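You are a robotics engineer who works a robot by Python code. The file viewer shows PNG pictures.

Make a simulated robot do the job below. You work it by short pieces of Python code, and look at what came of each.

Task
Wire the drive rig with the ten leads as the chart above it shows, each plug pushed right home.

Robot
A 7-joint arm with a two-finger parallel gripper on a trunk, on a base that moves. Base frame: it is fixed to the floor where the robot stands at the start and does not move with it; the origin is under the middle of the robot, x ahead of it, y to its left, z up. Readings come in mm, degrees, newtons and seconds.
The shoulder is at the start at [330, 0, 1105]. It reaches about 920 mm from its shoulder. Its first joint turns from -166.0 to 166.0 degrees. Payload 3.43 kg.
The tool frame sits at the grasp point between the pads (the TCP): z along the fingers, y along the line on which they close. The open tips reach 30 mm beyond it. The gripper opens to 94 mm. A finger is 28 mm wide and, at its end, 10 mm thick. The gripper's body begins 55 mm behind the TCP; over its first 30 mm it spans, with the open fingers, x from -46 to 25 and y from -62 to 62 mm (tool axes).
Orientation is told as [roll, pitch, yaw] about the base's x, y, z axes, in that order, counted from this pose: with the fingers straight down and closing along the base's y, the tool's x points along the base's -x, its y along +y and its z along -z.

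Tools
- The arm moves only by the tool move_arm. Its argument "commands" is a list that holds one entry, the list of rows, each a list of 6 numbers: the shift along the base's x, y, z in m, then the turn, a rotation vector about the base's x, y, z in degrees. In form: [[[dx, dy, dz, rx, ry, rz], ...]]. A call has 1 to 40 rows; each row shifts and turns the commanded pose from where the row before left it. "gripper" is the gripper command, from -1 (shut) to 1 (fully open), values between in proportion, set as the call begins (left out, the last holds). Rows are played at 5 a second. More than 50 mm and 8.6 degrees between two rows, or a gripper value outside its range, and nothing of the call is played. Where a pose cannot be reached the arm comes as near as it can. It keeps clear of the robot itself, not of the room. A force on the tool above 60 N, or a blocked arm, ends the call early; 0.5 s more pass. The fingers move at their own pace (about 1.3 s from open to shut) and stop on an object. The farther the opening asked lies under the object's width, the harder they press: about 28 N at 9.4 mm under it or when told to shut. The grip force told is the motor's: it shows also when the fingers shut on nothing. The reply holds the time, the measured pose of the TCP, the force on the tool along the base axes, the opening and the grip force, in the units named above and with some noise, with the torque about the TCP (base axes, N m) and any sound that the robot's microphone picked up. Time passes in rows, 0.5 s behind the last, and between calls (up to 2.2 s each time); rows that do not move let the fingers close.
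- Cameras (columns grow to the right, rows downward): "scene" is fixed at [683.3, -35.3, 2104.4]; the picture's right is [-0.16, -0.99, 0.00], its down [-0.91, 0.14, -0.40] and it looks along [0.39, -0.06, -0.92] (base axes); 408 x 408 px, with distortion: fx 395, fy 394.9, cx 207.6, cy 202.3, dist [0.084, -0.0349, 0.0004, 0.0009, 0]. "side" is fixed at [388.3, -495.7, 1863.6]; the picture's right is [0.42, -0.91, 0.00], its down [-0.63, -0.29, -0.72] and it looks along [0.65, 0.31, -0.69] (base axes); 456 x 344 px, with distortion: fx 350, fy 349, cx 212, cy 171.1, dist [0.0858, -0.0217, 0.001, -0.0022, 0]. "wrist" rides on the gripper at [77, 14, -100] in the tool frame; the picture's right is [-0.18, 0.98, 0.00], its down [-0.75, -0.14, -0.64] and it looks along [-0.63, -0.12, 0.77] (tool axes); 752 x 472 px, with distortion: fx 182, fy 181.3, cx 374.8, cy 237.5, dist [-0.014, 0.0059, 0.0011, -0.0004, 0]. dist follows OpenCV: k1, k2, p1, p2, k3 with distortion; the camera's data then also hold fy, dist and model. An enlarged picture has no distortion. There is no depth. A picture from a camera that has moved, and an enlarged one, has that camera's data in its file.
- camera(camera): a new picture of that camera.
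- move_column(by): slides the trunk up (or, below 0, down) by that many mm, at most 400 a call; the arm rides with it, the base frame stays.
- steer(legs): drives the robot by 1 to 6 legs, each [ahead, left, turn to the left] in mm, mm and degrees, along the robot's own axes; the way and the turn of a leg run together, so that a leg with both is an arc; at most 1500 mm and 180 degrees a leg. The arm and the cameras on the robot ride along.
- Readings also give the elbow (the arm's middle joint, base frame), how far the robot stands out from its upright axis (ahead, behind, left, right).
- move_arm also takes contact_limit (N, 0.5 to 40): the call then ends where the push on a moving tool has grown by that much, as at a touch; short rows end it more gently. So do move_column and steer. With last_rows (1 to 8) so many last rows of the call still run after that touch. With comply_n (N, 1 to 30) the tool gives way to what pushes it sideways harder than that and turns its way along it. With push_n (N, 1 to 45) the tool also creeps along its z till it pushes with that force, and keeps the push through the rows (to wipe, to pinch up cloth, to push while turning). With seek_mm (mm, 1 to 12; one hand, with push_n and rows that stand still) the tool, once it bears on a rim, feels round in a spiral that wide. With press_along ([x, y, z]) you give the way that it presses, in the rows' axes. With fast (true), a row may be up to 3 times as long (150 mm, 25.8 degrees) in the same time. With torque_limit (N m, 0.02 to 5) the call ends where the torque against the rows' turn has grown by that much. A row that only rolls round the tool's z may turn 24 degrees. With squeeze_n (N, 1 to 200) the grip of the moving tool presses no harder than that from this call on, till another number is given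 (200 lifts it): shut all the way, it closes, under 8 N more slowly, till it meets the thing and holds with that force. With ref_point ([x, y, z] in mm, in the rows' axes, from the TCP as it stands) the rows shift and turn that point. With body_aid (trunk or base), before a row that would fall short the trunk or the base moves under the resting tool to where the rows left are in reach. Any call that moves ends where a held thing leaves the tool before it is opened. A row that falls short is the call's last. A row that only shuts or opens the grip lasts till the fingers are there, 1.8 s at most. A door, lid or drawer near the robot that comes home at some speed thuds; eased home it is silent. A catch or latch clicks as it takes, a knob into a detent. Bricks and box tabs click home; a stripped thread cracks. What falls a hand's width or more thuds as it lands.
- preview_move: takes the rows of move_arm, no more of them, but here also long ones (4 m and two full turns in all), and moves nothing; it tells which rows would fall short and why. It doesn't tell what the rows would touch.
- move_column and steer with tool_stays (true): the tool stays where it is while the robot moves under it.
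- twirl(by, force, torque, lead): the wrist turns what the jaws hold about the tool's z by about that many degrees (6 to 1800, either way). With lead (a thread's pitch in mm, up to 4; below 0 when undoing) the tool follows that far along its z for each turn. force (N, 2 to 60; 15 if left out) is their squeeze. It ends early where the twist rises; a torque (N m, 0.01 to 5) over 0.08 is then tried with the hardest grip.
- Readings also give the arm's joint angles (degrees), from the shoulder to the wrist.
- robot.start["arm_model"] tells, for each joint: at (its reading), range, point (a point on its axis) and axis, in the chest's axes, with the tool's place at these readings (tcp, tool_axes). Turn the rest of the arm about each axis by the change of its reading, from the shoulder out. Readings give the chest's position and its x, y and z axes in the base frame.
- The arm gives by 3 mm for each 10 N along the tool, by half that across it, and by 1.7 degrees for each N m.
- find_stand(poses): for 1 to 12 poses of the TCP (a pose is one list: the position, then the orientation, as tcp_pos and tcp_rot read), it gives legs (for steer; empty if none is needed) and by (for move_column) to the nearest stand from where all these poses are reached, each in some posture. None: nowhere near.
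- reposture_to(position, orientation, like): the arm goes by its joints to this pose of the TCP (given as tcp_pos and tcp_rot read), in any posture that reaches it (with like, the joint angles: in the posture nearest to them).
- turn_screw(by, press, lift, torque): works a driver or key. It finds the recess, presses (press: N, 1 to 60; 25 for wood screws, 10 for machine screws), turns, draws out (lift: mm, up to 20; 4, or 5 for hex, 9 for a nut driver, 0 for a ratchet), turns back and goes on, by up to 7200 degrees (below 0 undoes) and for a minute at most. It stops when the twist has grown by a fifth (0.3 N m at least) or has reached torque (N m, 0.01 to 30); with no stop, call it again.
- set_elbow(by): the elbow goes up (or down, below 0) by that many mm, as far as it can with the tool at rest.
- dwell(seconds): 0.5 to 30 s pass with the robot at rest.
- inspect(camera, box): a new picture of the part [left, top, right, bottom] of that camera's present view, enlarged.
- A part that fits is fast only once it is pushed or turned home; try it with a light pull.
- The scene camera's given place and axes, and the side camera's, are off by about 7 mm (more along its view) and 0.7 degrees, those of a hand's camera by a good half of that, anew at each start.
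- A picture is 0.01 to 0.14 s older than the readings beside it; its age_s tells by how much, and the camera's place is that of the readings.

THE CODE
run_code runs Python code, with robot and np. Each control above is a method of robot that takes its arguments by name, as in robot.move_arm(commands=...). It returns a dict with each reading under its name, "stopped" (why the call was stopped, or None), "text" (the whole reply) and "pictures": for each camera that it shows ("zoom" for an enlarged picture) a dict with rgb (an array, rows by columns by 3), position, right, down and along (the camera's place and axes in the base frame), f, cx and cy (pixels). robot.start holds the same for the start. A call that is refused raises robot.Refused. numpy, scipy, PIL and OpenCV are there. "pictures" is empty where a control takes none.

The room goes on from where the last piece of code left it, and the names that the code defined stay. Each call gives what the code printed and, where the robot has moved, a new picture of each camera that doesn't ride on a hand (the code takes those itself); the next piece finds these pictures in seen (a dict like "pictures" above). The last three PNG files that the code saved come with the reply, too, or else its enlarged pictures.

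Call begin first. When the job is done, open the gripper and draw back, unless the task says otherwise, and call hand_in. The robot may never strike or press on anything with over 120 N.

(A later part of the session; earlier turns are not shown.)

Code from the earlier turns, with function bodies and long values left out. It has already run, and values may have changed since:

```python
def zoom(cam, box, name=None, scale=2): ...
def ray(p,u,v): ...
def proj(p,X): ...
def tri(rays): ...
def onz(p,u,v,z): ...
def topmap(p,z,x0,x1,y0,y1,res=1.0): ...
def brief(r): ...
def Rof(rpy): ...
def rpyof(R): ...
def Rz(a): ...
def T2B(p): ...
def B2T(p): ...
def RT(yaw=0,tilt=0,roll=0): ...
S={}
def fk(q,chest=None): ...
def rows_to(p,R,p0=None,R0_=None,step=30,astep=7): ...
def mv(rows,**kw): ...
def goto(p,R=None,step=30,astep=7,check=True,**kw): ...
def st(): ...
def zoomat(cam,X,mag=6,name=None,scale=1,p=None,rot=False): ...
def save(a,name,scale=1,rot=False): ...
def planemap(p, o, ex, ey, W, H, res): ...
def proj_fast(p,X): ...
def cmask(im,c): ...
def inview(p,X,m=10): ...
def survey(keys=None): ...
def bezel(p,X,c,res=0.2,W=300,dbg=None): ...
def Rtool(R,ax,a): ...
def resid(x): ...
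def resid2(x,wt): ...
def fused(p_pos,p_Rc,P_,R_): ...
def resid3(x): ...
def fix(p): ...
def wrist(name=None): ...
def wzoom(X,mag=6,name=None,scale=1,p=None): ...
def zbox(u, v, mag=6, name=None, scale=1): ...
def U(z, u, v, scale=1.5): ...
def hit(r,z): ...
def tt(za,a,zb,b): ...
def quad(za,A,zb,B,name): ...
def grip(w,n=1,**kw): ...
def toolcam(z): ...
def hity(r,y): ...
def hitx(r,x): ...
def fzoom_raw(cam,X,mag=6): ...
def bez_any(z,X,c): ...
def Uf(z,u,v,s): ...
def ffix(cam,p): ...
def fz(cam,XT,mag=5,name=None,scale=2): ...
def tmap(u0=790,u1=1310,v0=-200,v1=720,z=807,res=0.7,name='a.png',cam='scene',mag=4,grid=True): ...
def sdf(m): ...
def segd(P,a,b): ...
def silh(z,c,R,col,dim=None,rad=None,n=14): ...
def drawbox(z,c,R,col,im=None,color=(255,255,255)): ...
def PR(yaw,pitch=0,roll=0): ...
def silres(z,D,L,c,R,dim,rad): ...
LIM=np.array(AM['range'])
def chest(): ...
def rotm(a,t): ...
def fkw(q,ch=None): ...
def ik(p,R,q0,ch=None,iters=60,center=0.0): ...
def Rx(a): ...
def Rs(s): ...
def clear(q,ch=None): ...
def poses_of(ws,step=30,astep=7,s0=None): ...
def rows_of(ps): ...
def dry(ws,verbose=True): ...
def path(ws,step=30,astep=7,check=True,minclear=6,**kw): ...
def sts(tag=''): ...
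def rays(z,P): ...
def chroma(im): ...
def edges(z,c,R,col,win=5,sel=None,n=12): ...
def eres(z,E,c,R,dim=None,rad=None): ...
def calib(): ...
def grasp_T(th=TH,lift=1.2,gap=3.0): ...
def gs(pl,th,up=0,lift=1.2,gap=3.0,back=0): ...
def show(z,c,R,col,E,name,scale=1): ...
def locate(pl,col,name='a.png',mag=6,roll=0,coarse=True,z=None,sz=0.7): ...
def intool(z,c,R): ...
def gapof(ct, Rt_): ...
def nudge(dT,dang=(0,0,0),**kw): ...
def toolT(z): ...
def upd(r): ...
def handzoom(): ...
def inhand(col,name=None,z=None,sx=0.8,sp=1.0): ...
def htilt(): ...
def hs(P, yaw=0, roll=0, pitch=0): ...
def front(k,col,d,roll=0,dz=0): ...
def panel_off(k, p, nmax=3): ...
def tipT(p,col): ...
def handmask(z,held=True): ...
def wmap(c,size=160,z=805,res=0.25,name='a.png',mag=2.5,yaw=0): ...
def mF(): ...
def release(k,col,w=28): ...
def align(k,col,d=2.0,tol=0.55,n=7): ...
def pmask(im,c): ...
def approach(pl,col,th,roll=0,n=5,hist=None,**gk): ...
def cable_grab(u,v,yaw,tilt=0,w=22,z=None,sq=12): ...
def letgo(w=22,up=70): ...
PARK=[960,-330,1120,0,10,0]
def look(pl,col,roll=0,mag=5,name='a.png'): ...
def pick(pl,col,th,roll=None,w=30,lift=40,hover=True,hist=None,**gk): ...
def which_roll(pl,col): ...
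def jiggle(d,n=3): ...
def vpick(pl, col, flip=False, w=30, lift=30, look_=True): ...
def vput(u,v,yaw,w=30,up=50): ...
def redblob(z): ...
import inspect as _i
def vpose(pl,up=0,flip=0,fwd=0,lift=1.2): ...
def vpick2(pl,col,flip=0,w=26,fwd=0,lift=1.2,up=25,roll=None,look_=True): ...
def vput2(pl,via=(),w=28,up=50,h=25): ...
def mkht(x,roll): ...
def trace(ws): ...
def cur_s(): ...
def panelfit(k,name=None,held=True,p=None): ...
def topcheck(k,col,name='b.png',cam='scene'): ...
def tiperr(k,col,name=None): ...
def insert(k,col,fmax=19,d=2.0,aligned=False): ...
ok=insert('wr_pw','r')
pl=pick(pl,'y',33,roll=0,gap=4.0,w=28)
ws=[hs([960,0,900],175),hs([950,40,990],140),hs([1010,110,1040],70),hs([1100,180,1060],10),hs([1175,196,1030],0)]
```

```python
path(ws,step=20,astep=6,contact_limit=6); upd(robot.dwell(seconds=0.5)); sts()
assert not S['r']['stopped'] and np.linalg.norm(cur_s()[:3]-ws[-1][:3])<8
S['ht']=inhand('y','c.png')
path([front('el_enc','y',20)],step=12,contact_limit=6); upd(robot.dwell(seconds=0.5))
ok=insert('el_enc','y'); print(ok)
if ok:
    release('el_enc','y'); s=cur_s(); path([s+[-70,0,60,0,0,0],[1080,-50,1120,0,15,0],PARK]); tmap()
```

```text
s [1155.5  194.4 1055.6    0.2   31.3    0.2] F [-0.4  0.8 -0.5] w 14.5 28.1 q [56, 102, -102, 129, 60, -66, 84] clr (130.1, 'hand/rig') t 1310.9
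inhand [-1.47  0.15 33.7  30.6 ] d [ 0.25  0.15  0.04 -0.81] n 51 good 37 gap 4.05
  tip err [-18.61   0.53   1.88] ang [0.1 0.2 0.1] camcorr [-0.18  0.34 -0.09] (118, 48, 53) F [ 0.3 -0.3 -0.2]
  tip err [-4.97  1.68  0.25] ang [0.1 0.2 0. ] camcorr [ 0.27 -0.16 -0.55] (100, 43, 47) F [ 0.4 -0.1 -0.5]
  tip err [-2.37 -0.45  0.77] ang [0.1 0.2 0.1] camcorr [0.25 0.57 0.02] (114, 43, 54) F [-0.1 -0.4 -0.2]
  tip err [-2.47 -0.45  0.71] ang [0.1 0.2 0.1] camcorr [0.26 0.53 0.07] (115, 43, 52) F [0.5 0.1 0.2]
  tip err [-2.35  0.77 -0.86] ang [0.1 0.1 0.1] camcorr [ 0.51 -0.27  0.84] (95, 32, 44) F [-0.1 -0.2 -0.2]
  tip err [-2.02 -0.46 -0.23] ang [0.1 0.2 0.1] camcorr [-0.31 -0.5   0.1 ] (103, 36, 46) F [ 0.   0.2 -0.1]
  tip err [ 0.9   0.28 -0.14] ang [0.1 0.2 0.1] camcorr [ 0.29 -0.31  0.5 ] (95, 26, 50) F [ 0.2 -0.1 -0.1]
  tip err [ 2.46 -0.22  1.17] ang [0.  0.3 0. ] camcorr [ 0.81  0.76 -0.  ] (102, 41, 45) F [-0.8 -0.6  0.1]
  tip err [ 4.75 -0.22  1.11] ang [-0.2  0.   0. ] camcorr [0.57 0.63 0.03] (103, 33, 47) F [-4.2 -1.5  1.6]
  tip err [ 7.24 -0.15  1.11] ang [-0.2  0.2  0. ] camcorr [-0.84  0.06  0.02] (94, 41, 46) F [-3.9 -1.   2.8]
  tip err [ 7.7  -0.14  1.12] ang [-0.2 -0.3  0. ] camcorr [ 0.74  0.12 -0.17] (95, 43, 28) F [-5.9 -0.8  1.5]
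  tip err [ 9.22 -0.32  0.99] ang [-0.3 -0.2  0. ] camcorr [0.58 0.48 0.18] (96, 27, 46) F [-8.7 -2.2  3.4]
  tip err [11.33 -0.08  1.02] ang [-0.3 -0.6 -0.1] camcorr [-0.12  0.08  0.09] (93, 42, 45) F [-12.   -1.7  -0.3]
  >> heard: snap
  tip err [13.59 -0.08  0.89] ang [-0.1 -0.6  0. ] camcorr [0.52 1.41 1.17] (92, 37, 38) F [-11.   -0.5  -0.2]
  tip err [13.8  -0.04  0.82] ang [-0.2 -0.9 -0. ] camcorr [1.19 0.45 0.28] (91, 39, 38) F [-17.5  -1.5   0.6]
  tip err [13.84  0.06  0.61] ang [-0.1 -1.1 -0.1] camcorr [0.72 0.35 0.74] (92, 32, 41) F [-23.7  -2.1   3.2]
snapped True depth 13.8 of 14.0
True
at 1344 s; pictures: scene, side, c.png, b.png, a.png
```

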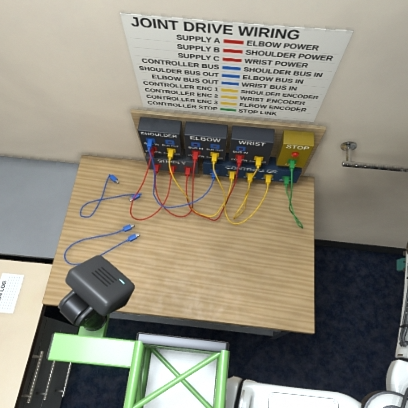

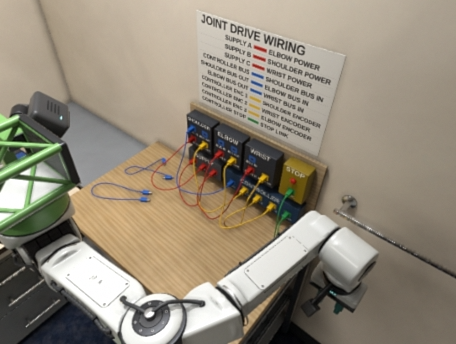

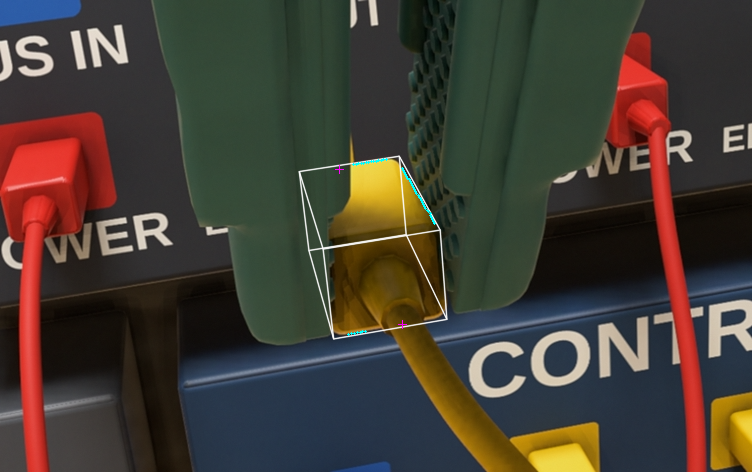

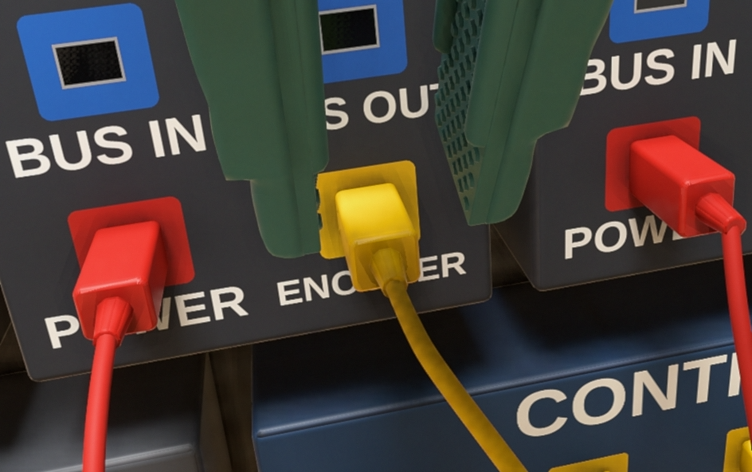

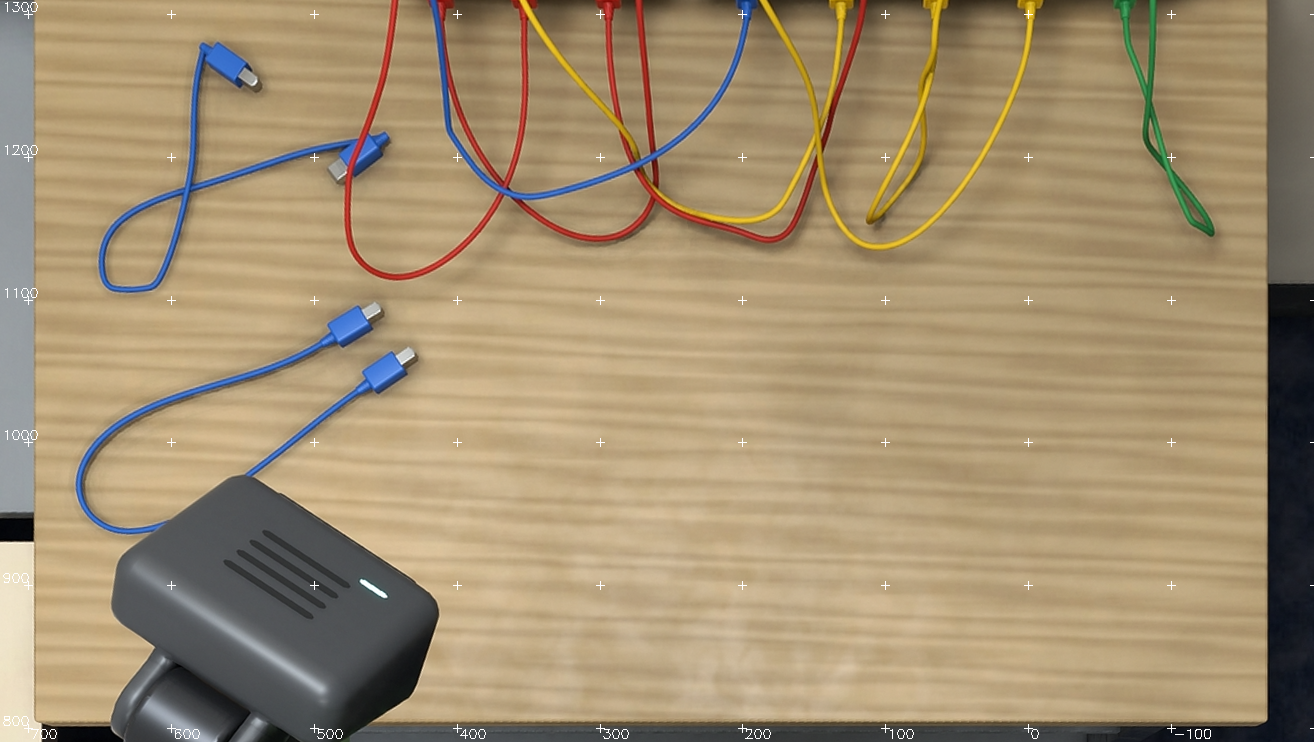

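```python
def feas(ws,q=None,s0=None):
    q=(S['q'] if q is None else q).copy(); s0=cur_s() if s0 is None else s0; em=0; worst=(1e9,''); marg=1e9
    for k,w in enumerate(ws):
        w=np.array(w,float); n=int(max(np.linalg.norm(w[:3]-s0[:3])/60,np.abs(w[3:]-s0[3:]).max()/12))+1
        for i in range(1,n+1):
            s=s0+(w-s0)*i/n; q,e=ik(T2B(s[:3]),Rs(s),q,iters=10,center=0.1)
        if k>0: em=max(em,e); worst=min(worst,clear(q)); marg=min(marg,np.minimum(q-LIM[:,0],LIM[:,1]-q).min())
        s0=w
    return em,marg,worst
for (u,v) in [(1082,473),(1049,450),(1030,330),(1020,230),(1020,130),(1020,30)]:
    out=[]
    for yaw in (-90,-57,-30,0,30,60,90,130,170,210):
        pl=np.array([u,v,yaw],float)
        e,m,c=feas([[1080,v*0.6,1050,yaw*0.7,15,0],gs(pl,42,60),gs(pl,42,0)])
        out.append(f"{yaw}:{'X' if e>1 else int(m)}")
    print(u,v,' '.join(out))
for pl in ([1082,473,-57],[1049,450,-57],[1198,470,125],[1265,560,-130]):
    for flip in (0,180):
        print(pl,flip,feas([[1080,300,1050,(pl[2]+flip)*0.7,0,0],vpose(pl,60,flip),vpose(pl,0,flip)]))
```

```text
1082 473 -90:X -57:7 -30:10 0:19 30:23 60:24 90:34 130:37 170:13 210:X
1049 450 -90:X -57:1 -30:7 0:15 30:17 60:18 90:26 130:39 170:16 210:5
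1030 330 -90:X -57:0 -30:2 0:9 30:7 60:10 90:20 130:35 170:17 210:10
1020 230 -90:X -57:0 -30:3 0:4 30:3 60:8 90:21 130:29 170:16 210:11
1020 130 -90:X -57:0 -30:5 0:4 30:5 60:14 90:29 130:23 170:13 210:11
1020 30 -90:3 -57:8 -30:7 0:7 30:12 60:26 90:34 130:17 170:10 210:10
[1082, 473, -57] 0 (np.float64(0.006533366298506242), np.float64(23.841636073682253), (85.2, 'hand/table'))
[1082, 473, -57] 180 (np.float64(0.001471036724533004), np.float64(36.22005362187909), (85.2, 'hand/table'))
[1049, 450, -57] 0 (np.float64(0.0074664896621558716), np.float64(19.24989517299761), (85.2, 'hand/table'))
[1049, 450, -57] 180 (np.float64(0.0013038804132666497), np.float64(35.43563253339124), (85.2, 'hand/table'))
[1198, 470, 125] 0 (np.float64(0.0020884256698714366), np.float64(35.40286837678863), (41.0, 'hand/rig'))
[1198, 470, 125] 180 (np.float64(66.51373988486206), np.float64(0.0), (49.7, 'hand/rig'))
[1265, 560, -130] 0 (np.float64(57.89099103771774), np.float64(6.300703487010082), (28.2, 'hand/wall'))
[1265, 560, -130] 180 (np.float64(47.41361102650171), np.float64(13.531455584805975), (54.6, 'hand/wall'))
at 1344 s; pictures: none, as the robot has not moved
```

```python
pl=np.array([1082,473,-57.])
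ws=[[1080,100,1120,-15,15,0],[1070,420,1050,-40,25,0],gs(pl,41,80),gs(pl,41,0),gs(pl,41,40)]
trace(ws); dry(ws)
path(ws[:3]); upd(robot.dwell(seconds=0.5)); sts(); print(which_roll(pl,'b')); look(pl,'b',0); fz('side',[1080,500,900],3,'c.png',2);
```

```text
[1080, 100, 1120, -15, 15, 0] [69, 102, -83, 131, 89, -84, 79] 0.0 (198.1, 'hand/rig')
[1070, 420, 1050, -40, 25, 0] [15, 101, -99, 121, 81, -98, 145] 0.0 (193.8, 'hand/rig')
[1071, 490, 913, -57, 41, 0] [-9, 88, -116, 96, 74, -104, 164] 0.0 (112.8, 'hand/table')
[1071, 490, 833, -57, 41, 0] [-10, 77, -117, 87, 65, -102, 162] 0.0 (32.8, 'hand/table')
[1071, 490, 873, -57, 41, 0] [-9, 80, -114, 92, 67, -106, 163] 0.0 (52.8, 'hand/table')
dry: q [-9, 82, -116, 92, 69, -104, 163] err 0.0 clear (32.8, 'hand/table') | every row is in reach
 s [1069.6  485.7  911.   -57.2   40.9   -0.1] F [ 0.4  0.5 -0.2] w 27.8 0.1 q [-11, 94, -121, 97, 80, -99, 166] clr (111.2, 'hand/table') t 1351.5
rolls [(np.float64(0.24902776472692129), 0.11, 61, 0, array([1080.79,  478.  ,  -58.94,  809.35])), (np.float64(1.0451881257553424), 0.38, 52, 90, array([1072.08,  494.96,  -59.51,  823.08]))]
(0, array([1080.79,  478.  ,  -58.94,  809.35]))
look [1080.78  478.03  -58.94  809.36] [0.11, 61.0, 0.039] -> [1082.04  475.58]
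at 1351 s; pictures: scene, side, a.png, c.png
```

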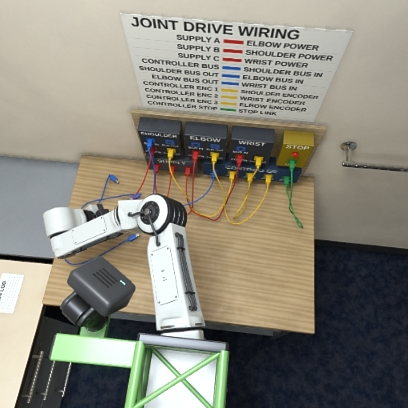

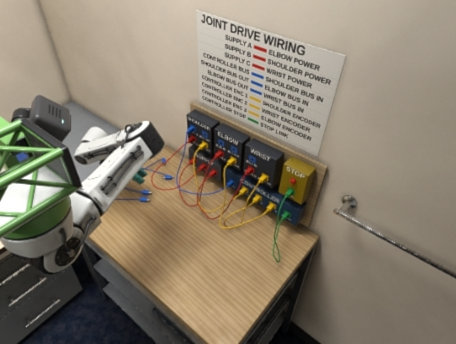

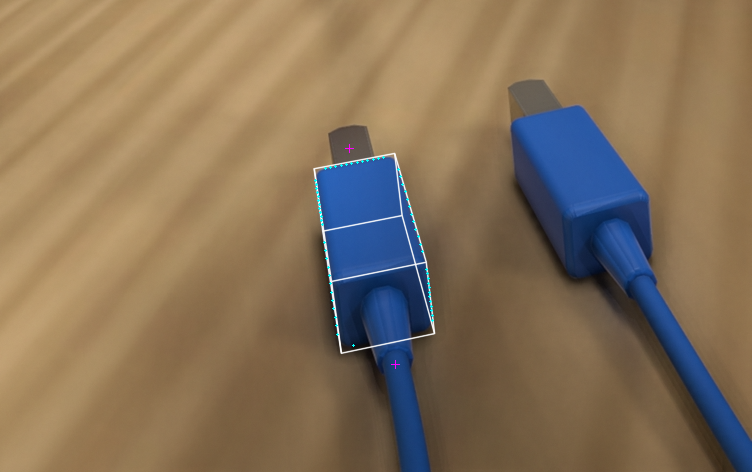

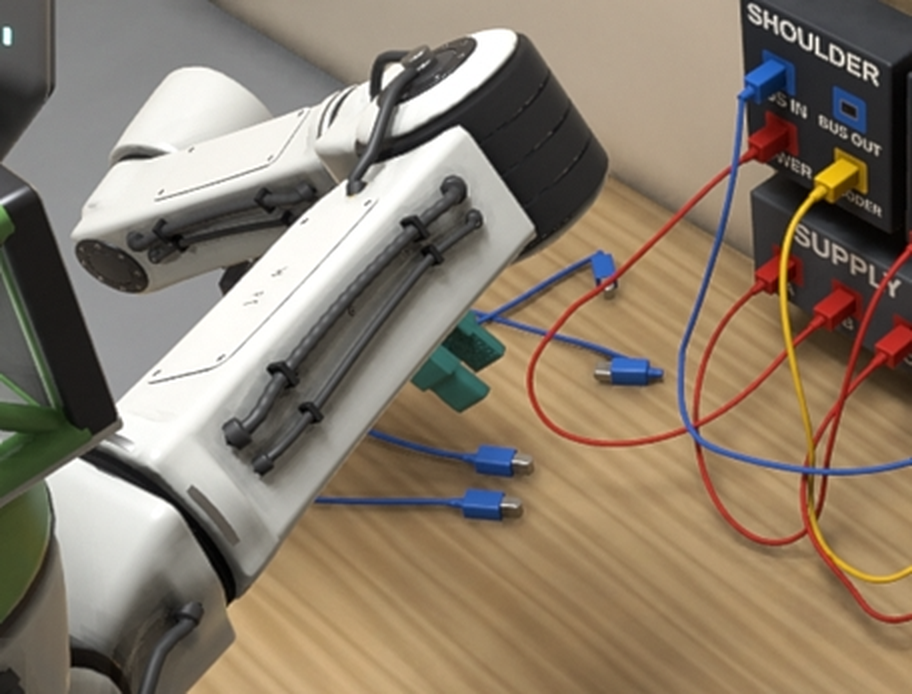

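```python
pl=np.array([1082,475.5,-58.9])
pl=pick(pl,'b',41,roll=0,gap=4.2,w=28)
ws=[hs([1065,470,930],-50),hs([1080,440,1030],-25),hs([1130,380,1090],0,25),hs([1160,340,1090],0,65),hs([1185,336,1072],0,90)]
trace(ws+[front('sh_out','b',0,90)]); dry(ws+[front('sh_out','b',0,90)])
```

```text
look [1081.49  475.68  -58.83  807.13] [0.19, 62.0, 0.118] -> [1081.6   475.41]
look [1081.02  477.09  -59.84  807.24] [0.25, 63.0, 0.129] -> [1081.28  476.5 ]
plug [1080.62  478.62  -64.35  807.9 ] [0.35, 49.0, 0.069] gap/lift/y [4.96, 8.4, -1.27] corr [-0.45 -1.11 -7.17] -0.3
plug [1079.21  478.23  -64.1   808.25] [0.35, 52.0, 0.049] gap/lift/y [5.32, 2.53, -0.42] corr [ 0.62 -0.98 -1.31] -0.9
plug [1079.28  479.12  -64.95  807.63] [0.34, 49.0, 0.055] gap/lift/y [5.98, 1.73, -0.12] corr [ 0.96 -1.51 -0.54] -0.6
plug [1079.68  478.24  -65.23  807.65] [0.34, 49.0, 0.048] gap/lift/y [3.06, 0.66, -0.62] corr [-0.77  0.92  0.54] -1.1
closed s [1071.   494.5  832.7  -60.7   40.9    0. ] F [0.2 0.4 0.6] w 14.8 27.9 q [-15, 83, -124, 84, 75, -95, 167] clr (33.0, 'hand/table') t 1359.9
inhand [ 1.75  0.1  32.77 40.06] d [ 0.08  0.1  -0.07 -0.9 ] n 54 good 29 gap 2.68
[1052, 485, 956, -50, 40, 0] [-6, 94, -116, 106, 75, -103, 164] 0.0 (101.3, 'hand/table')
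[1062, 448, 1056, -25, 40, 0] [8, 103, -108, 126, 66, -100, 143] 0.0 (177.8, 'hand/table')
[1110, 369, 1114, 0, 40, 25] [43, 86, -93, 138, 41, -75, 109] 0.0 (195.9, 'hand/rig')
[1140, 316, 1101, 0, 40, 65] [63, 58, -91, 133, 38, -43, 100] 0.0 (155.7, 'hand/rig')
[1165, 310, 1072, 0, 40, 90] [67, 45, -94, 124, 47, -21, 93] 0.0 (115.7, 'elbow/table')
[1248, 310, 1053, 0, 40, 90] [55, 56, -92, 107, 58, -8, 88] 0.1 (47.9, 'hand/rig')
dry: q [55, 56, -92, 107, 56, -7, 90] err 0.1 clear (47.9, 'hand/rig') | every row is in reach
at 1362 s; pictures: scene, side, a.png, b.png
```

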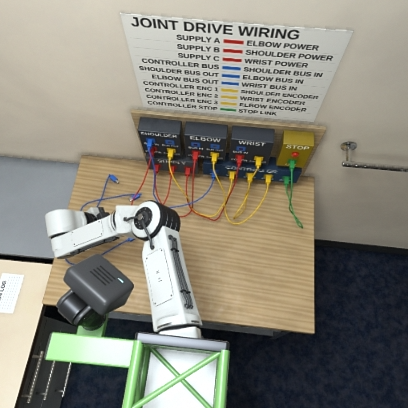

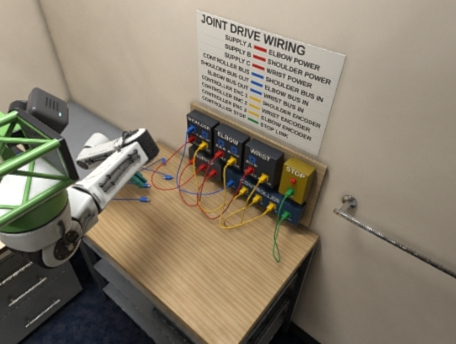

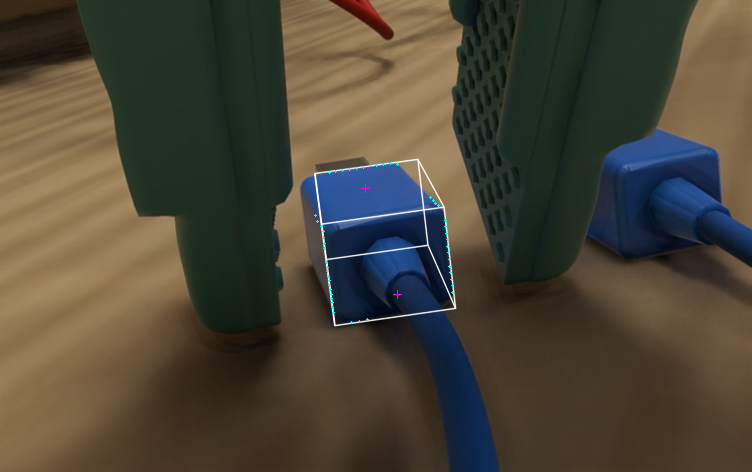

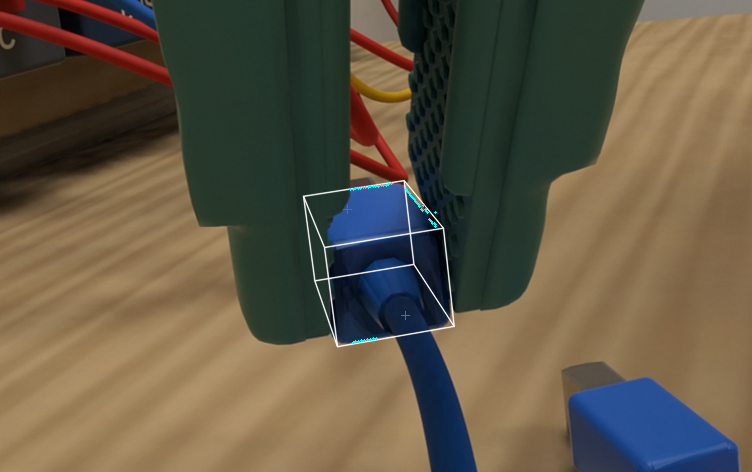

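```python
path(ws[:3],step=20,astep=6); sts()
path(ws[3:],step=16,astep=5); upd(robot.dwell(seconds=0.5)); sts()
h=inhand('b','c.png')
path([front('sh_out','b',45,90)+[0,0,4,0,0,0],front('sh_out','b',14,90)],step=10,contact_limit=5); upd(robot.dwell(seconds=0.5)); sts()
S['bias']=np.array([0,1.0,0]); e=align('sh_out','b',3.0); topcheck('sh_out','b');
```

```text
s [1111.2  368.  1114.9    0.    40.2   24.9] F [ 0.8  0.6 -0.2] w 14.8 27.8 q [44, 105, -102, 138, 42, -60, 123] clr (196.3, 'hand/rig') t 1365.5
 s [1163.9  310.9 1069.9    0.1   40.1   90. ] F [ 0.9  0.5 -0.4] w 14.8 27.7 q [66, 54, -101, 121, 24, -11, 119] clr (131.5, 'hand/rig') t 1369.4
inhand [ 1.79  0.05 32.85 40.05] d [ 0.04  0.05  0.09 -0.02] n 32 good 10 gap 2.7
 s [1234.2  311.8 1054.    -0.5   40.1   89.9] F [-0.2 -0.8  0.1] w 14.8 27.9 q [57, 57, -97, 107, 30, -4, 117] clr (60.9, 'hand/rig') t 1373.2
  tip err [-12.68   2.     1.19] ang [-0.4 -0.1 89.9] camcorr [-0.42  0.12  0.26] (86, 48, 37) F [-0.  -0.1 -0.4]
  tip err [-4.58 -1.08  0.24] ang [-0.4 -0.  89.9] camcorr [0.48 0.11 0.31] (78, 43, 33) F [ 0.2 -0.1  0. ]
  tip err [-3.12 -1.07  0.32] ang [-0.5 -0.  89.9] camcorr [-0.23  1.91 -0.48] (74, 39, 28) F [-0.3  0.1 -0.1]
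  tip err [-3.07  0.11  0.69] ang [-0.5 -0.1 90. ] camcorr [-0.11 -0.19  0.15] (82, 47, 33) F [-0.4  0.1  0. ]
  tip err [-1.78  0.24  0.29] ang [-0.4 -0.  89.9] camcorr [ 0.15  0.86 -0.05] (77, 43, 31) F [ 0.2 -0.1 -0.1]
at 1377 s; pictures: scene, side, c.png, a.png, b.png
```

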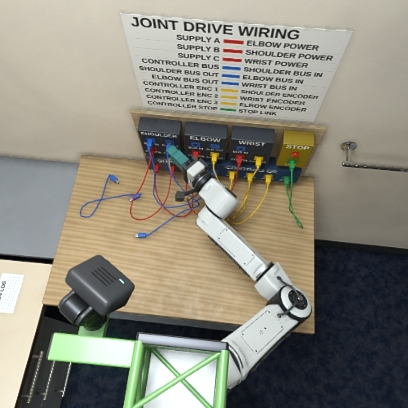

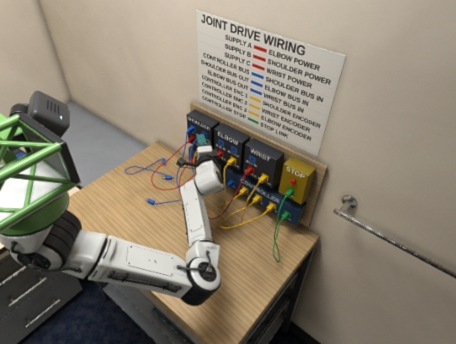

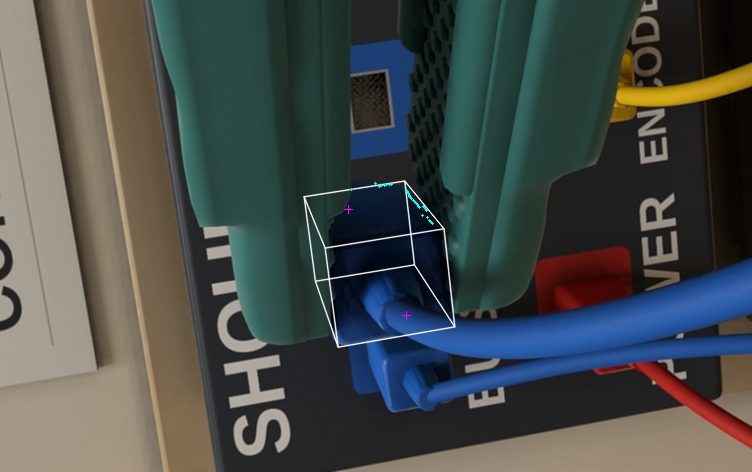

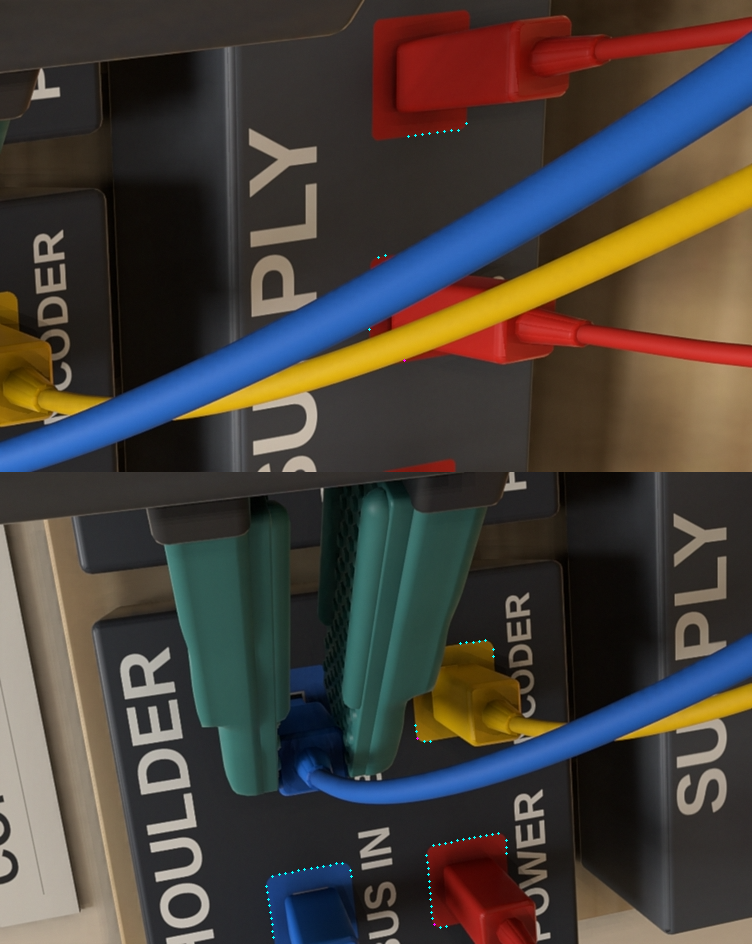

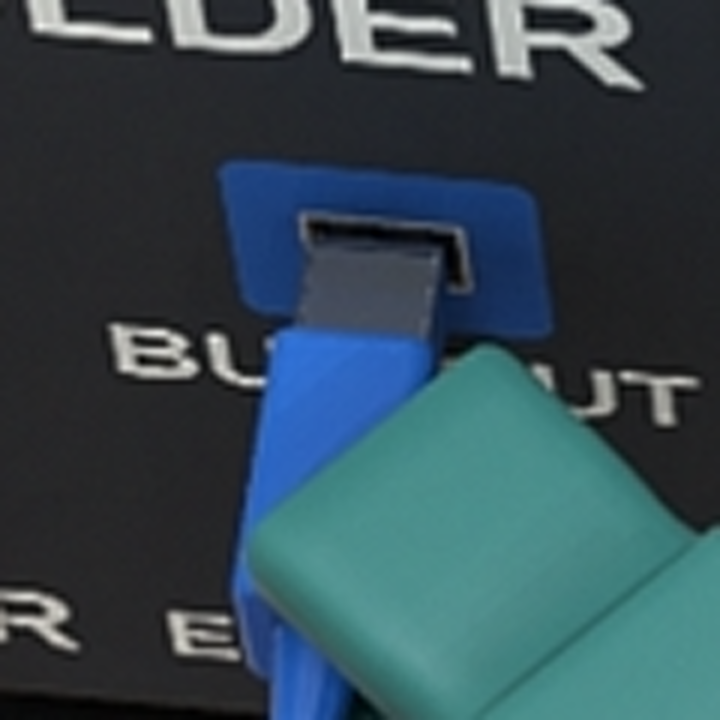

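```python
ok=insert('sh_out','b',aligned=True); print(ok); sts(); topcheck('sh_out','b','c.png')
if ok:
    release('sh_out','b',w=26); S['bias']=0
    s=cur_s(); ws=[s+[-35,-25,8,0,0,0],[1150,220,1120,0,41,70],[1120,100,1150,0,25,10],PARK]
    path(ws[:2],step=18,contact_limit=6); sts(); path(ws[2:]); tmap()
```

```text
tip err [-1.77  0.24  0.28] ang [-0.4 -0.  89.9] camcorr [ 0.16  0.87 -0.05] (77, 43, 32) F [ 0.2 -0.1 -0.1]
  tip err [-0.65  0.38  0.83] ang [-0.5  0.  89.9] camcorr [0.35 0.04 0.04] (82, 46, 35) F [ 0.5 -0.2 -0.2]
  tip err [0.86 0.41 0.26] ang [-0.4  0.3 90. ] camcorr [0.15 1.16 0.65] (74, 39, 29) F [-2.1 -0.7  2.3]
  tip err [3.79 0.17 0.25] ang [-0.2  0.3 90.1] camcorr [0.09 0.53 0.16] (78, 43, 34) F [-3.1 -0.6  2.8]
  tip err [5.22 0.07 0.26] ang [ 0.   0.2 90.2] camcorr [-0.43  1.16 -0.65] (83, 40, 37) F [-4.7 -0.3  1. ]
  tip err [5.83 0.01 0.31] ang [ 0.3  0.2 90.2] camcorr [ 0.32  0.38 -0.07] (85, 44, 38) F [-7.3  0.2  0.4]
  tip err [6.93 0.07 0.2 ] ang [ 0.3  0.4 90.3] camcorr [-0.34  0.75  0.17] (82, 41, 35) F [-11.3  -2.    1.4]
  >> heard: snap
  tip err [11.18  0.06  0.2 ] ang [ 0.3  0.2 90.2] camcorr [-0.93  0.44 -0.85] (86, 37, 39) F [-9.7 -0.3  0.3]
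  tip err [11.24  0.11  0.24] ang [ 0.6  0.  90.1] camcorr [-1.37  0.76 -0.08] (89, 45, 37) F [-17.8  -2.3  -2.1]
  tip err [11.4   0.1   0.12] ang [ 0.7  0.1 90.2] camcorr [-0.8   0.21  0.1 ] (93, 51, 40) F [-21.2  -2.8  -0.2]
snapped True depth 11.4 of 12.5
True
 s [1260.8  308.7 1053.8    0.6   40.    90.3] F [-22.1  -2.6  -0.4] w 14.8 28.1 q [53, 62, -97, 101, 33, 2, 117] clr (35.0, 'hand/rig') t 1387.6
 s [1149.2  219.  1120.7    0.7   42.2   70. ] F [-0.8  1.   0.2] w 25.6 0.0 q [74, 83, -104, 128, 30, -12, 124] clr (150.3, 'hand/rig') t 1401.1
at 1408 s; pictures: scene, side, c.png, b.png, a.png
```

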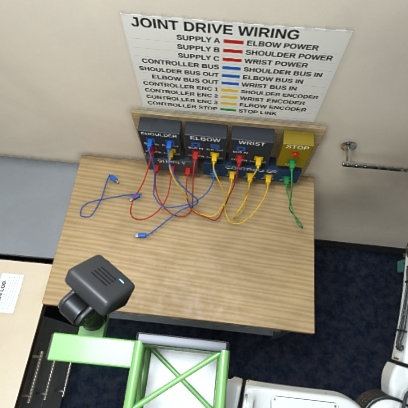

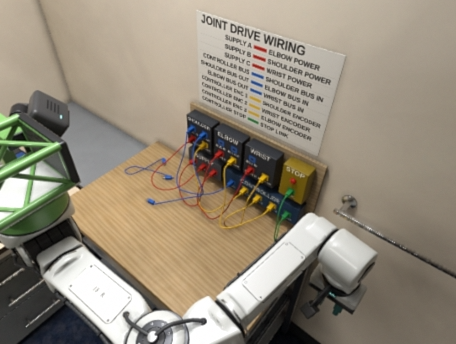

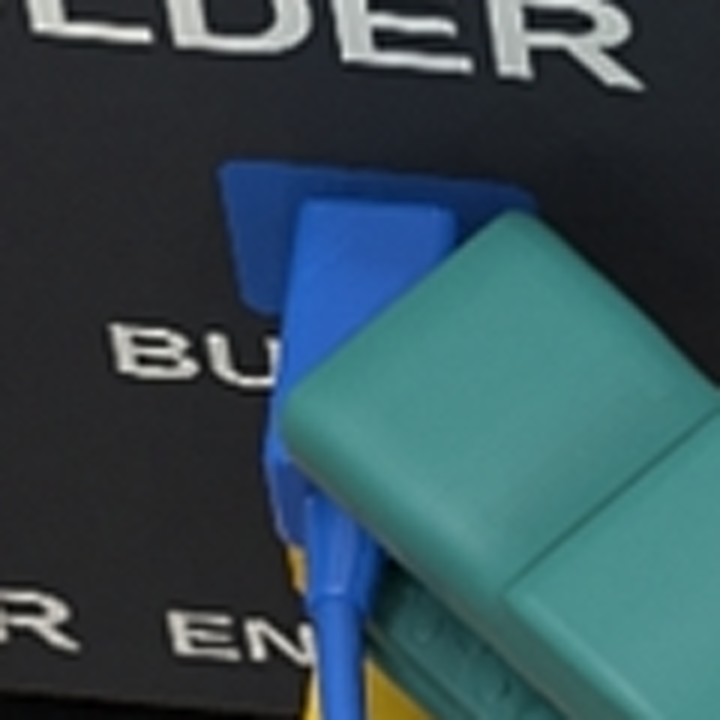

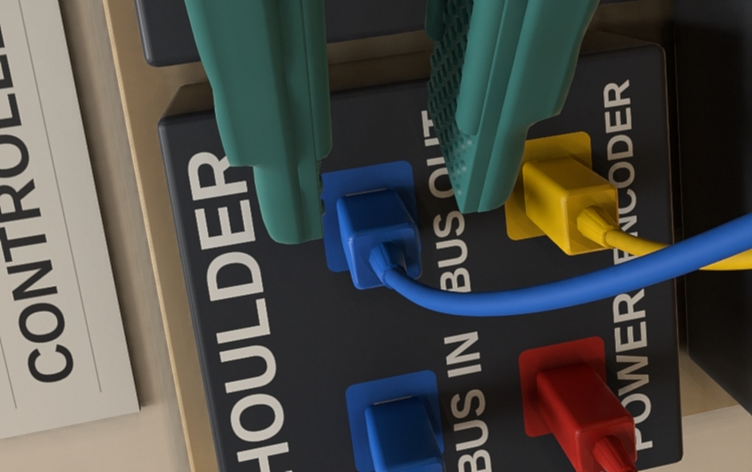

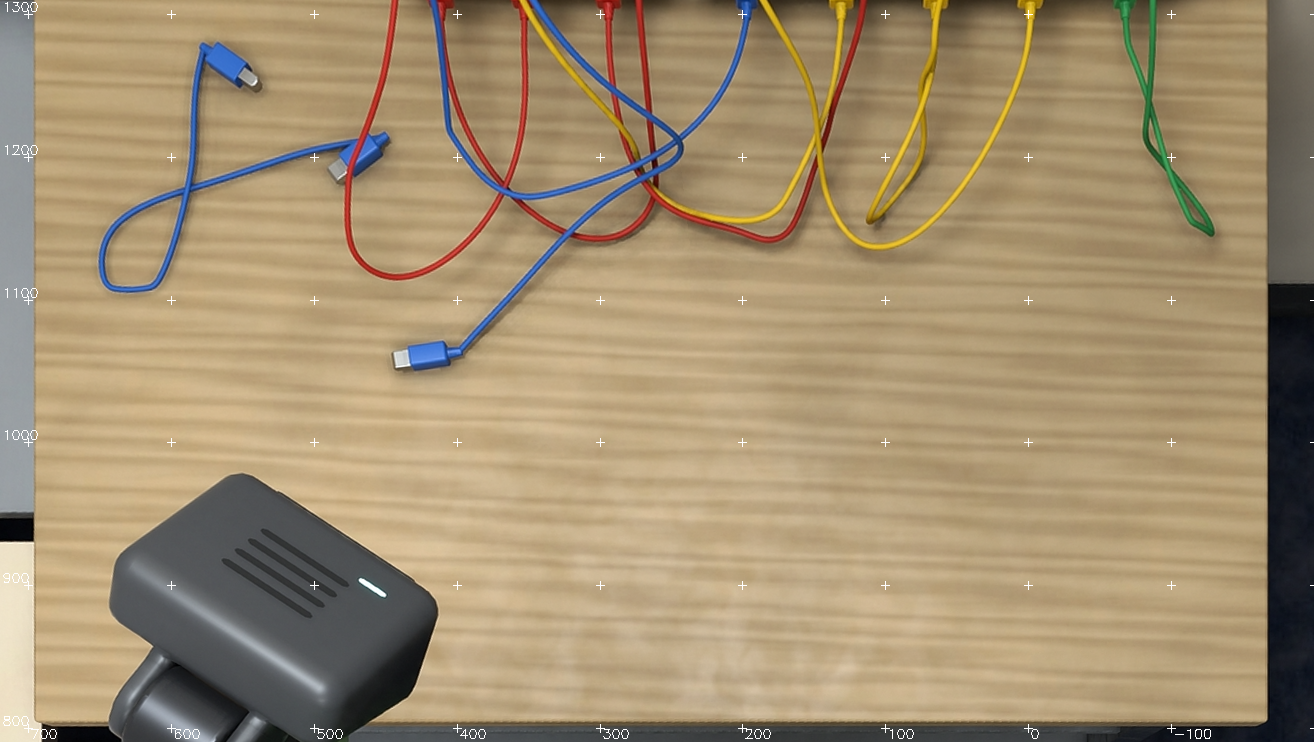

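```python
src=_i.getsource(pick).replace("hist=None,**gk","hist=None,ups=(70,30),**gk").replace("for up in (70,30)","for up in ups")
exec(src)
pl=np.array([1061,421,96.])
ws=[[1020,100,1080,60,15,0],gs(pl,38,120)+[-60,-20,0,0,0,0],gs(pl,38,40)+[-50,0,0,0,0,0],gs(pl,38,40)]
trace(ws); path(ws[:3]); path(ws[3:],step=12,contact_limit=4); upd(robot.dwell(seconds=0.5)); sts()
print(which_roll(pl,'b')); look(pl,'b',90); fz('scene',[1080,400,860],4,'c.png',2);
```

```text
[1020, 100, 1080, 60, 15, 0] [79, 91, -81, 136, 98, -80, -3] 0.0 (227.9, 'hand/rig')
[1003, 382, 954, 96, 38, 0] [52, 68, -98, 133, 79, -62, -17] 0.0 (160.0, 'hand/table')
[1013, 402, 874, 96, 38, 0] [49, 61, -105, 124, 71, -58, -22] 0.0 (80.0, 'hand/table')
[1063, 402, 874, 96, 38, 0] [44, 63, -100, 115, 78, -59, -28] 0.0 (80.0, 'hand/table')
 s [1062.3  400.9  875.8   95.9   37.8   -0.2] F [0.1 1.2 0. ] w 25.6 0.1 q [44, 64, -100, 115, 79, -58, -28] clr (84.1, 'hand/table') t 1416.9
rolls [(np.float64(0.7128263072769405), 0.45, 58, 0, array([1061.91,  429.59,   97.13,  803.05])), (np.float64(0.3062285519556599), 0.23, 58, 90, array([1061.46,  419.16,   99.13,  807.93]))]
(90, array([1061.46,  419.16,   99.13,  807.93]))
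look [1061.48  418.81   98.73  808.14] [0.23, 61.0, 0.11] -> [1061.5   419.16]
at 1417 s; pictures: scene, side, a.png, c.png
```

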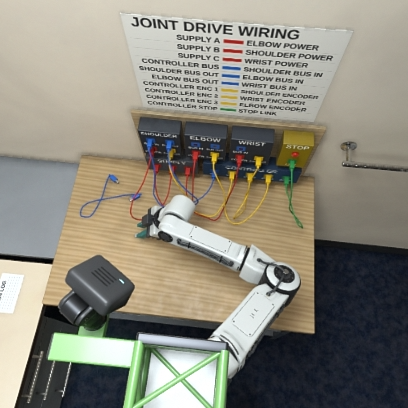

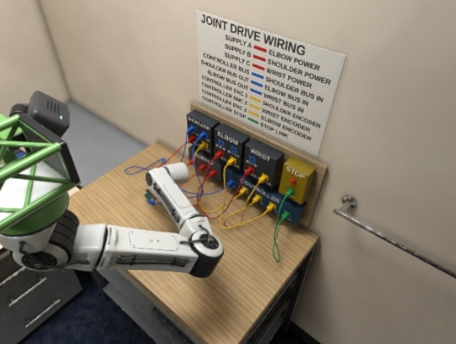

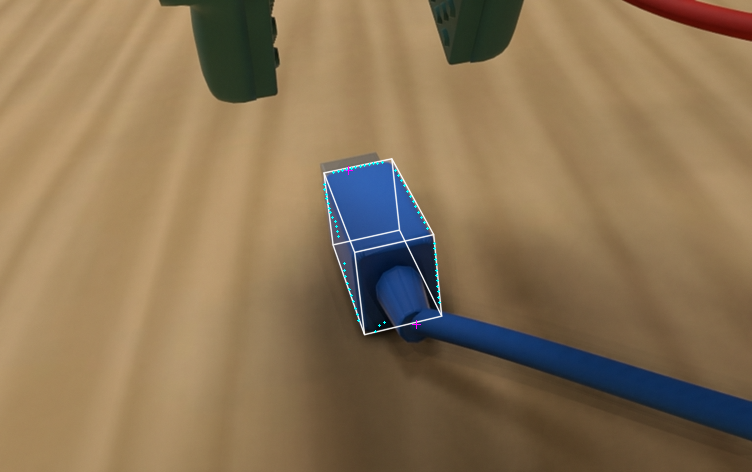

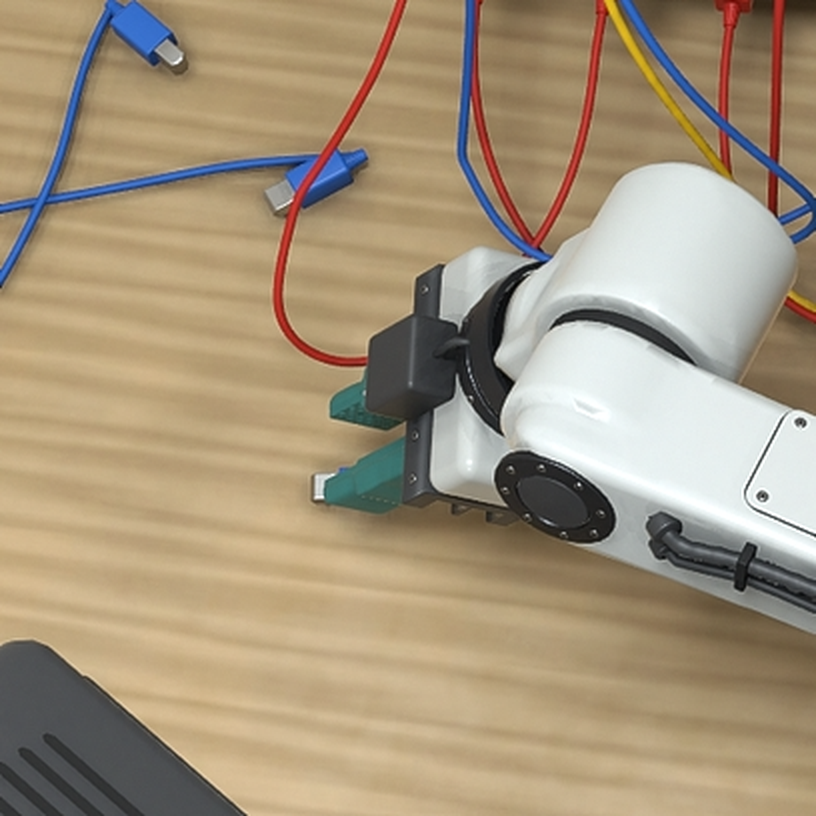

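```python
pl=np.array([1061.5,419.2,98.7])
pl=pick(pl,'b',38,roll=90,gap=4.2,w=26,ups=(38,22),lift=25)
ws=[hs([1020,400,870],95),hs([1010,340,990],75),hs([1070,280,1080],25),hs([1130,256,1090],0),hs([1185,256,1068],0)]
trace(ws+[front('el_in','b',0)])
```

```text
look [1061.07  418.7    98.59  807.82] [0.21, 61.0, 0.127] -> [1061.07  418.58]
look [1060.9   418.81   99.19  807.08] [0.24, 61.0, 0.112] -> [1060.96  417.23]
plug [1060.42  418.44   99.67  808.4 ] [0.29, 50.0, 0.043] gap/lift/y [5.59, 7.75, -1.7] corr [ 1.46  1.66 -7.47] -0.1
plug [1060.69  417.75   99.74  809.15] [0.28, 50.0, 0.059] gap/lift/y [4.59, 1.06, -1.13] corr [ 1.1   0.58 -0.78] 0.0
closed s [1063.3  399.   835.7   99.1   38.3   -0. ] F [ 0.3 -0.6  0.1] w 13.0 27.8 q [44, 62, -103, 110, 80, -56, -36] clr (41.5, 'hand/table') t 1422.8
inhand [ 0.41  0.09 34.29 37.  ] d [ 0.7   0.09  0.22 -0.8 ] n 47 good 39 gap 4.02
[1022, 380, 898, 95, 37, 0] [51, 64, -103, 126, 75, -60, -21] 0.0 (78.5, 'hand/table')
[1005, 320, 1018, 75, 37, 0] [62, 70, -92, 144, 73, -68, 6] 0.0 (130.1, 'hand/table')
[1052, 271, 1108, 25, 37, 0] [58, 83, -85, 147, 57, -82, 65] 17.9 (226.5, 'hand/rig')
[1110, 256, 1118, 0, 37, 0] [51, 90, -88, 139, 55, -90, 88] 2.3 (198.3, 'hand/rig')
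[1165, 256, 1096, 0, 37, 0] [48, 89, -91, 129, 52, -85, 83] 0.0 (139.1, 'hand/rig')
[1247, 256, 1081, 0, 37, 0] [41, 88, -92, 112, 52, -78, 75] 0.0 (60.2, 'hand/rig')
at 1424 s; pictures: scene, side, a.png, b.png
```

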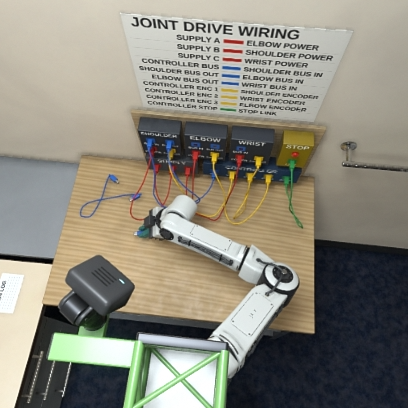

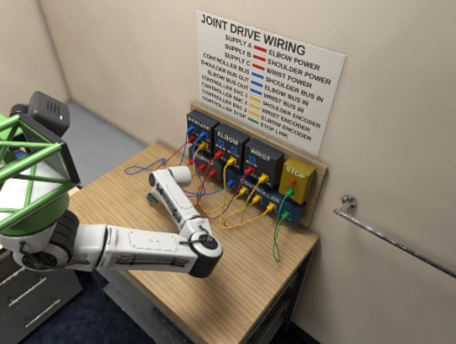

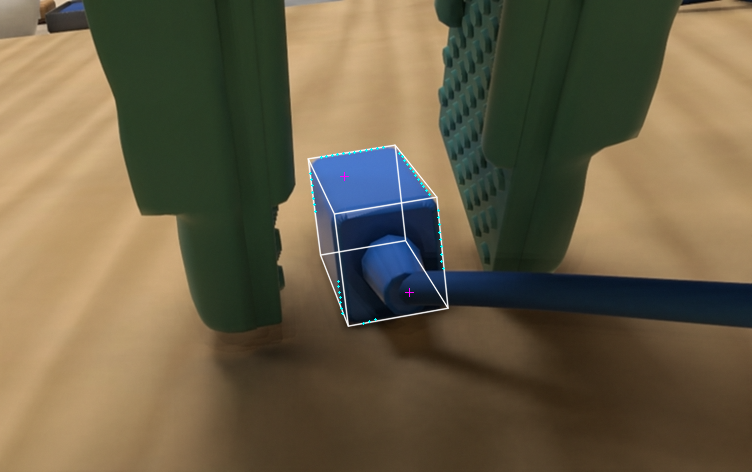

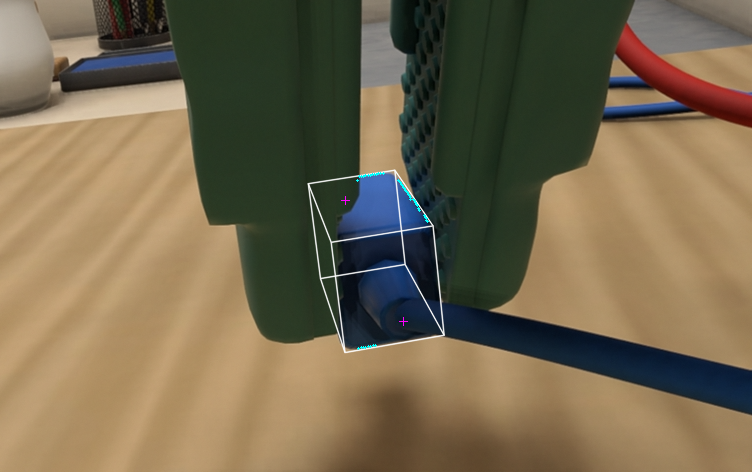

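```python
ws=[hs([1025,405,865],95),hs([1030,360,980],85),hs([1110,290,1080],45),hs([1155,256,1090],5),hs([1185,256,1068],0)]
trace(ws+[front('el_in','b',0)])
path(ws,step=20,astep=6); upd(robot.dwell(seconds=0.5)); sts()
h=inhand('b','c.png'); S['bias']=0
path([front('el_in','b',20)],step=12,contact_limit=6); upd(robot.dwell(seconds=0.5))
ok=insert('el_in','b'); print(ok); sts()
if ok:
    release('el_in','b'); s=cur_s(); path([s+[-70,0,50,0,0,0],[1100,0,1150,0,15,0],PARK]); tmap()
```

```text
[1027, 385, 893, 95, 37, 0] [50, 64, -103, 124, 75, -60, -22] 0.0 (82.9, 'hand/table')
[1028, 340, 1008, 85, 37, 0] [56, 72, -91, 136, 81, -66, -7] 0.0 (124.1, 'hand/table')
[1096, 276, 1108, 45, 37, 0] [58, 79, -80, 137, 70, -74, 34] 0.0 (182.7, 'hand/rig')
[1135, 254, 1118, 5, 37, 0] [50, 87, -86, 135, 54, -88, 78] 0.0 (174.6, 'hand/rig')
[1165, 256, 1096, 0, 37, 0] [47, 86, -89, 129, 51, -88, 81] 0.0 (139.1, 'hand/rig')
[1247, 256, 1081, 0, 37, 0] [41, 86, -90, 111, 51, -80, 73] 0.0 (60.2, 'hand/rig')
 s [1163.8  258.6 1095.4   -0.    37.1    0.2] F [ 1.3  0.5 -0.1] w 13.0 27.7 q [47, 82, -87, 129, 49, -91, 79] clr (141.9, 'hand/rig') t 1430.5
inhand [ 0.25  0.12 34.32 36.9 ] d [-0.17  0.12  0.03 -0.1 ] n 32 good 23 gap 4.15
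  tip err [-18.89  -1.22   1.58] ang [-0.  -0.  90.2] camcorr [0.63 0.73 0.91] (144, 68, 61) F [ 0.3 -0.1 -0.4]
  tip err [-5.2  -0.29 -1.39] ang [-0.   0.  90.2] camcorr [-0.05  0.41 -0.41] (147, 76, 70) F [ 0.3 -0.2 -0.1]
  tip err [-2.86 -0.54 -0.38] ang [-0.1 -0.  90.1] camcorr [-0.79  0.57  0.03] (151, 77, 69) F [-0.   0.  -0.4]
  tip err [-2.95 -0.47 -0.29] ang [-0.1 -0.  90.1] camcorr [-0.83  0.64  0.11] (151, 79, 69) F [-0.   0.1 -0. ]
  tip err [-1.68 -0.4   0.27] ang [ 0.  -0.  90.2] camcorr [-0.2   0.89 -0.26] (154, 80, 65) F [ 0.1 -0.1 -0.2]
  tip err [0.26 0.67 0.32] ang [-0.1 -0.  90.2] camcorr [ 0.11  0.07 -0.03] (156, 82, 72) F [ 0.2 -0.4 -0.1]
  tip err [ 2.35 -0.07  0.56] ang [-0.  -0.  90.1] camcorr [0.32 1.01 0.13] (161, 84, 68) F [-1.1  0.   1.4]
  tip err [3.86 0.04 0.52] ang [ 0.1 -0.4 90.1] camcorr [-0.18  0.79  0.52] (162, 86, 70) F [-3.2 -0.2  0. ]
  tip err [ 6.21 -0.28  0.51] ang [ 0.1 -0.5 90.2] camcorr [-0.46  0.46 -0.5 ] (164, 82, 73) F [-3.3  0.7  1. ]
  tip err [ 7.12 -0.25  0.53] ang [ 0.1 -0.6 90.2] camcorr [-0.08 -0.17  0.11] (163, 87, 74) F [-5.9  0.7  0.9]
  tip err [ 8.5  -0.2   0.51] ang [-0.1 -0.7 90. ] camcorr [-0.04 -0.27  0.44] (166, 90, 74) F [-10.3  -1.    3. ]
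  >> heard: snap
  tip err [12.05  0.13  0.41] ang [-0.1 -1.  90. ] camcorr [0.02 0.48 0.32] (163, 88, 75) F [-10.1  -1.3  -0.8]
  tip err [12.82  0.08  0.36] ang [ 0.1 -1.2 90.1] camcorr [-0.08  0.92  0.47] (168, 90, 70) F [-14.2  -0.5  -0.2]
  tip err [12.95  0.13  0.28] ang [ 0.1 -1.6 90. ] camcorr [-0.13  0.32  0.34] (163, 88, 75) F [-21.9  -1.8  -0.2]
snapped True depth 13.0 of 12.5
True
 s [1260.5  254.9 1081.9    0.1   35.4    0.1] F [-22.   -1.6   0.3] w 13.0 27.9 q [39, 83, -85, 107, 52, -83, 68] clr (50.2, 'hand/rig') t 1448.8
at 1462 s; pictures: scene, side, c.png, b.png, a.png
```

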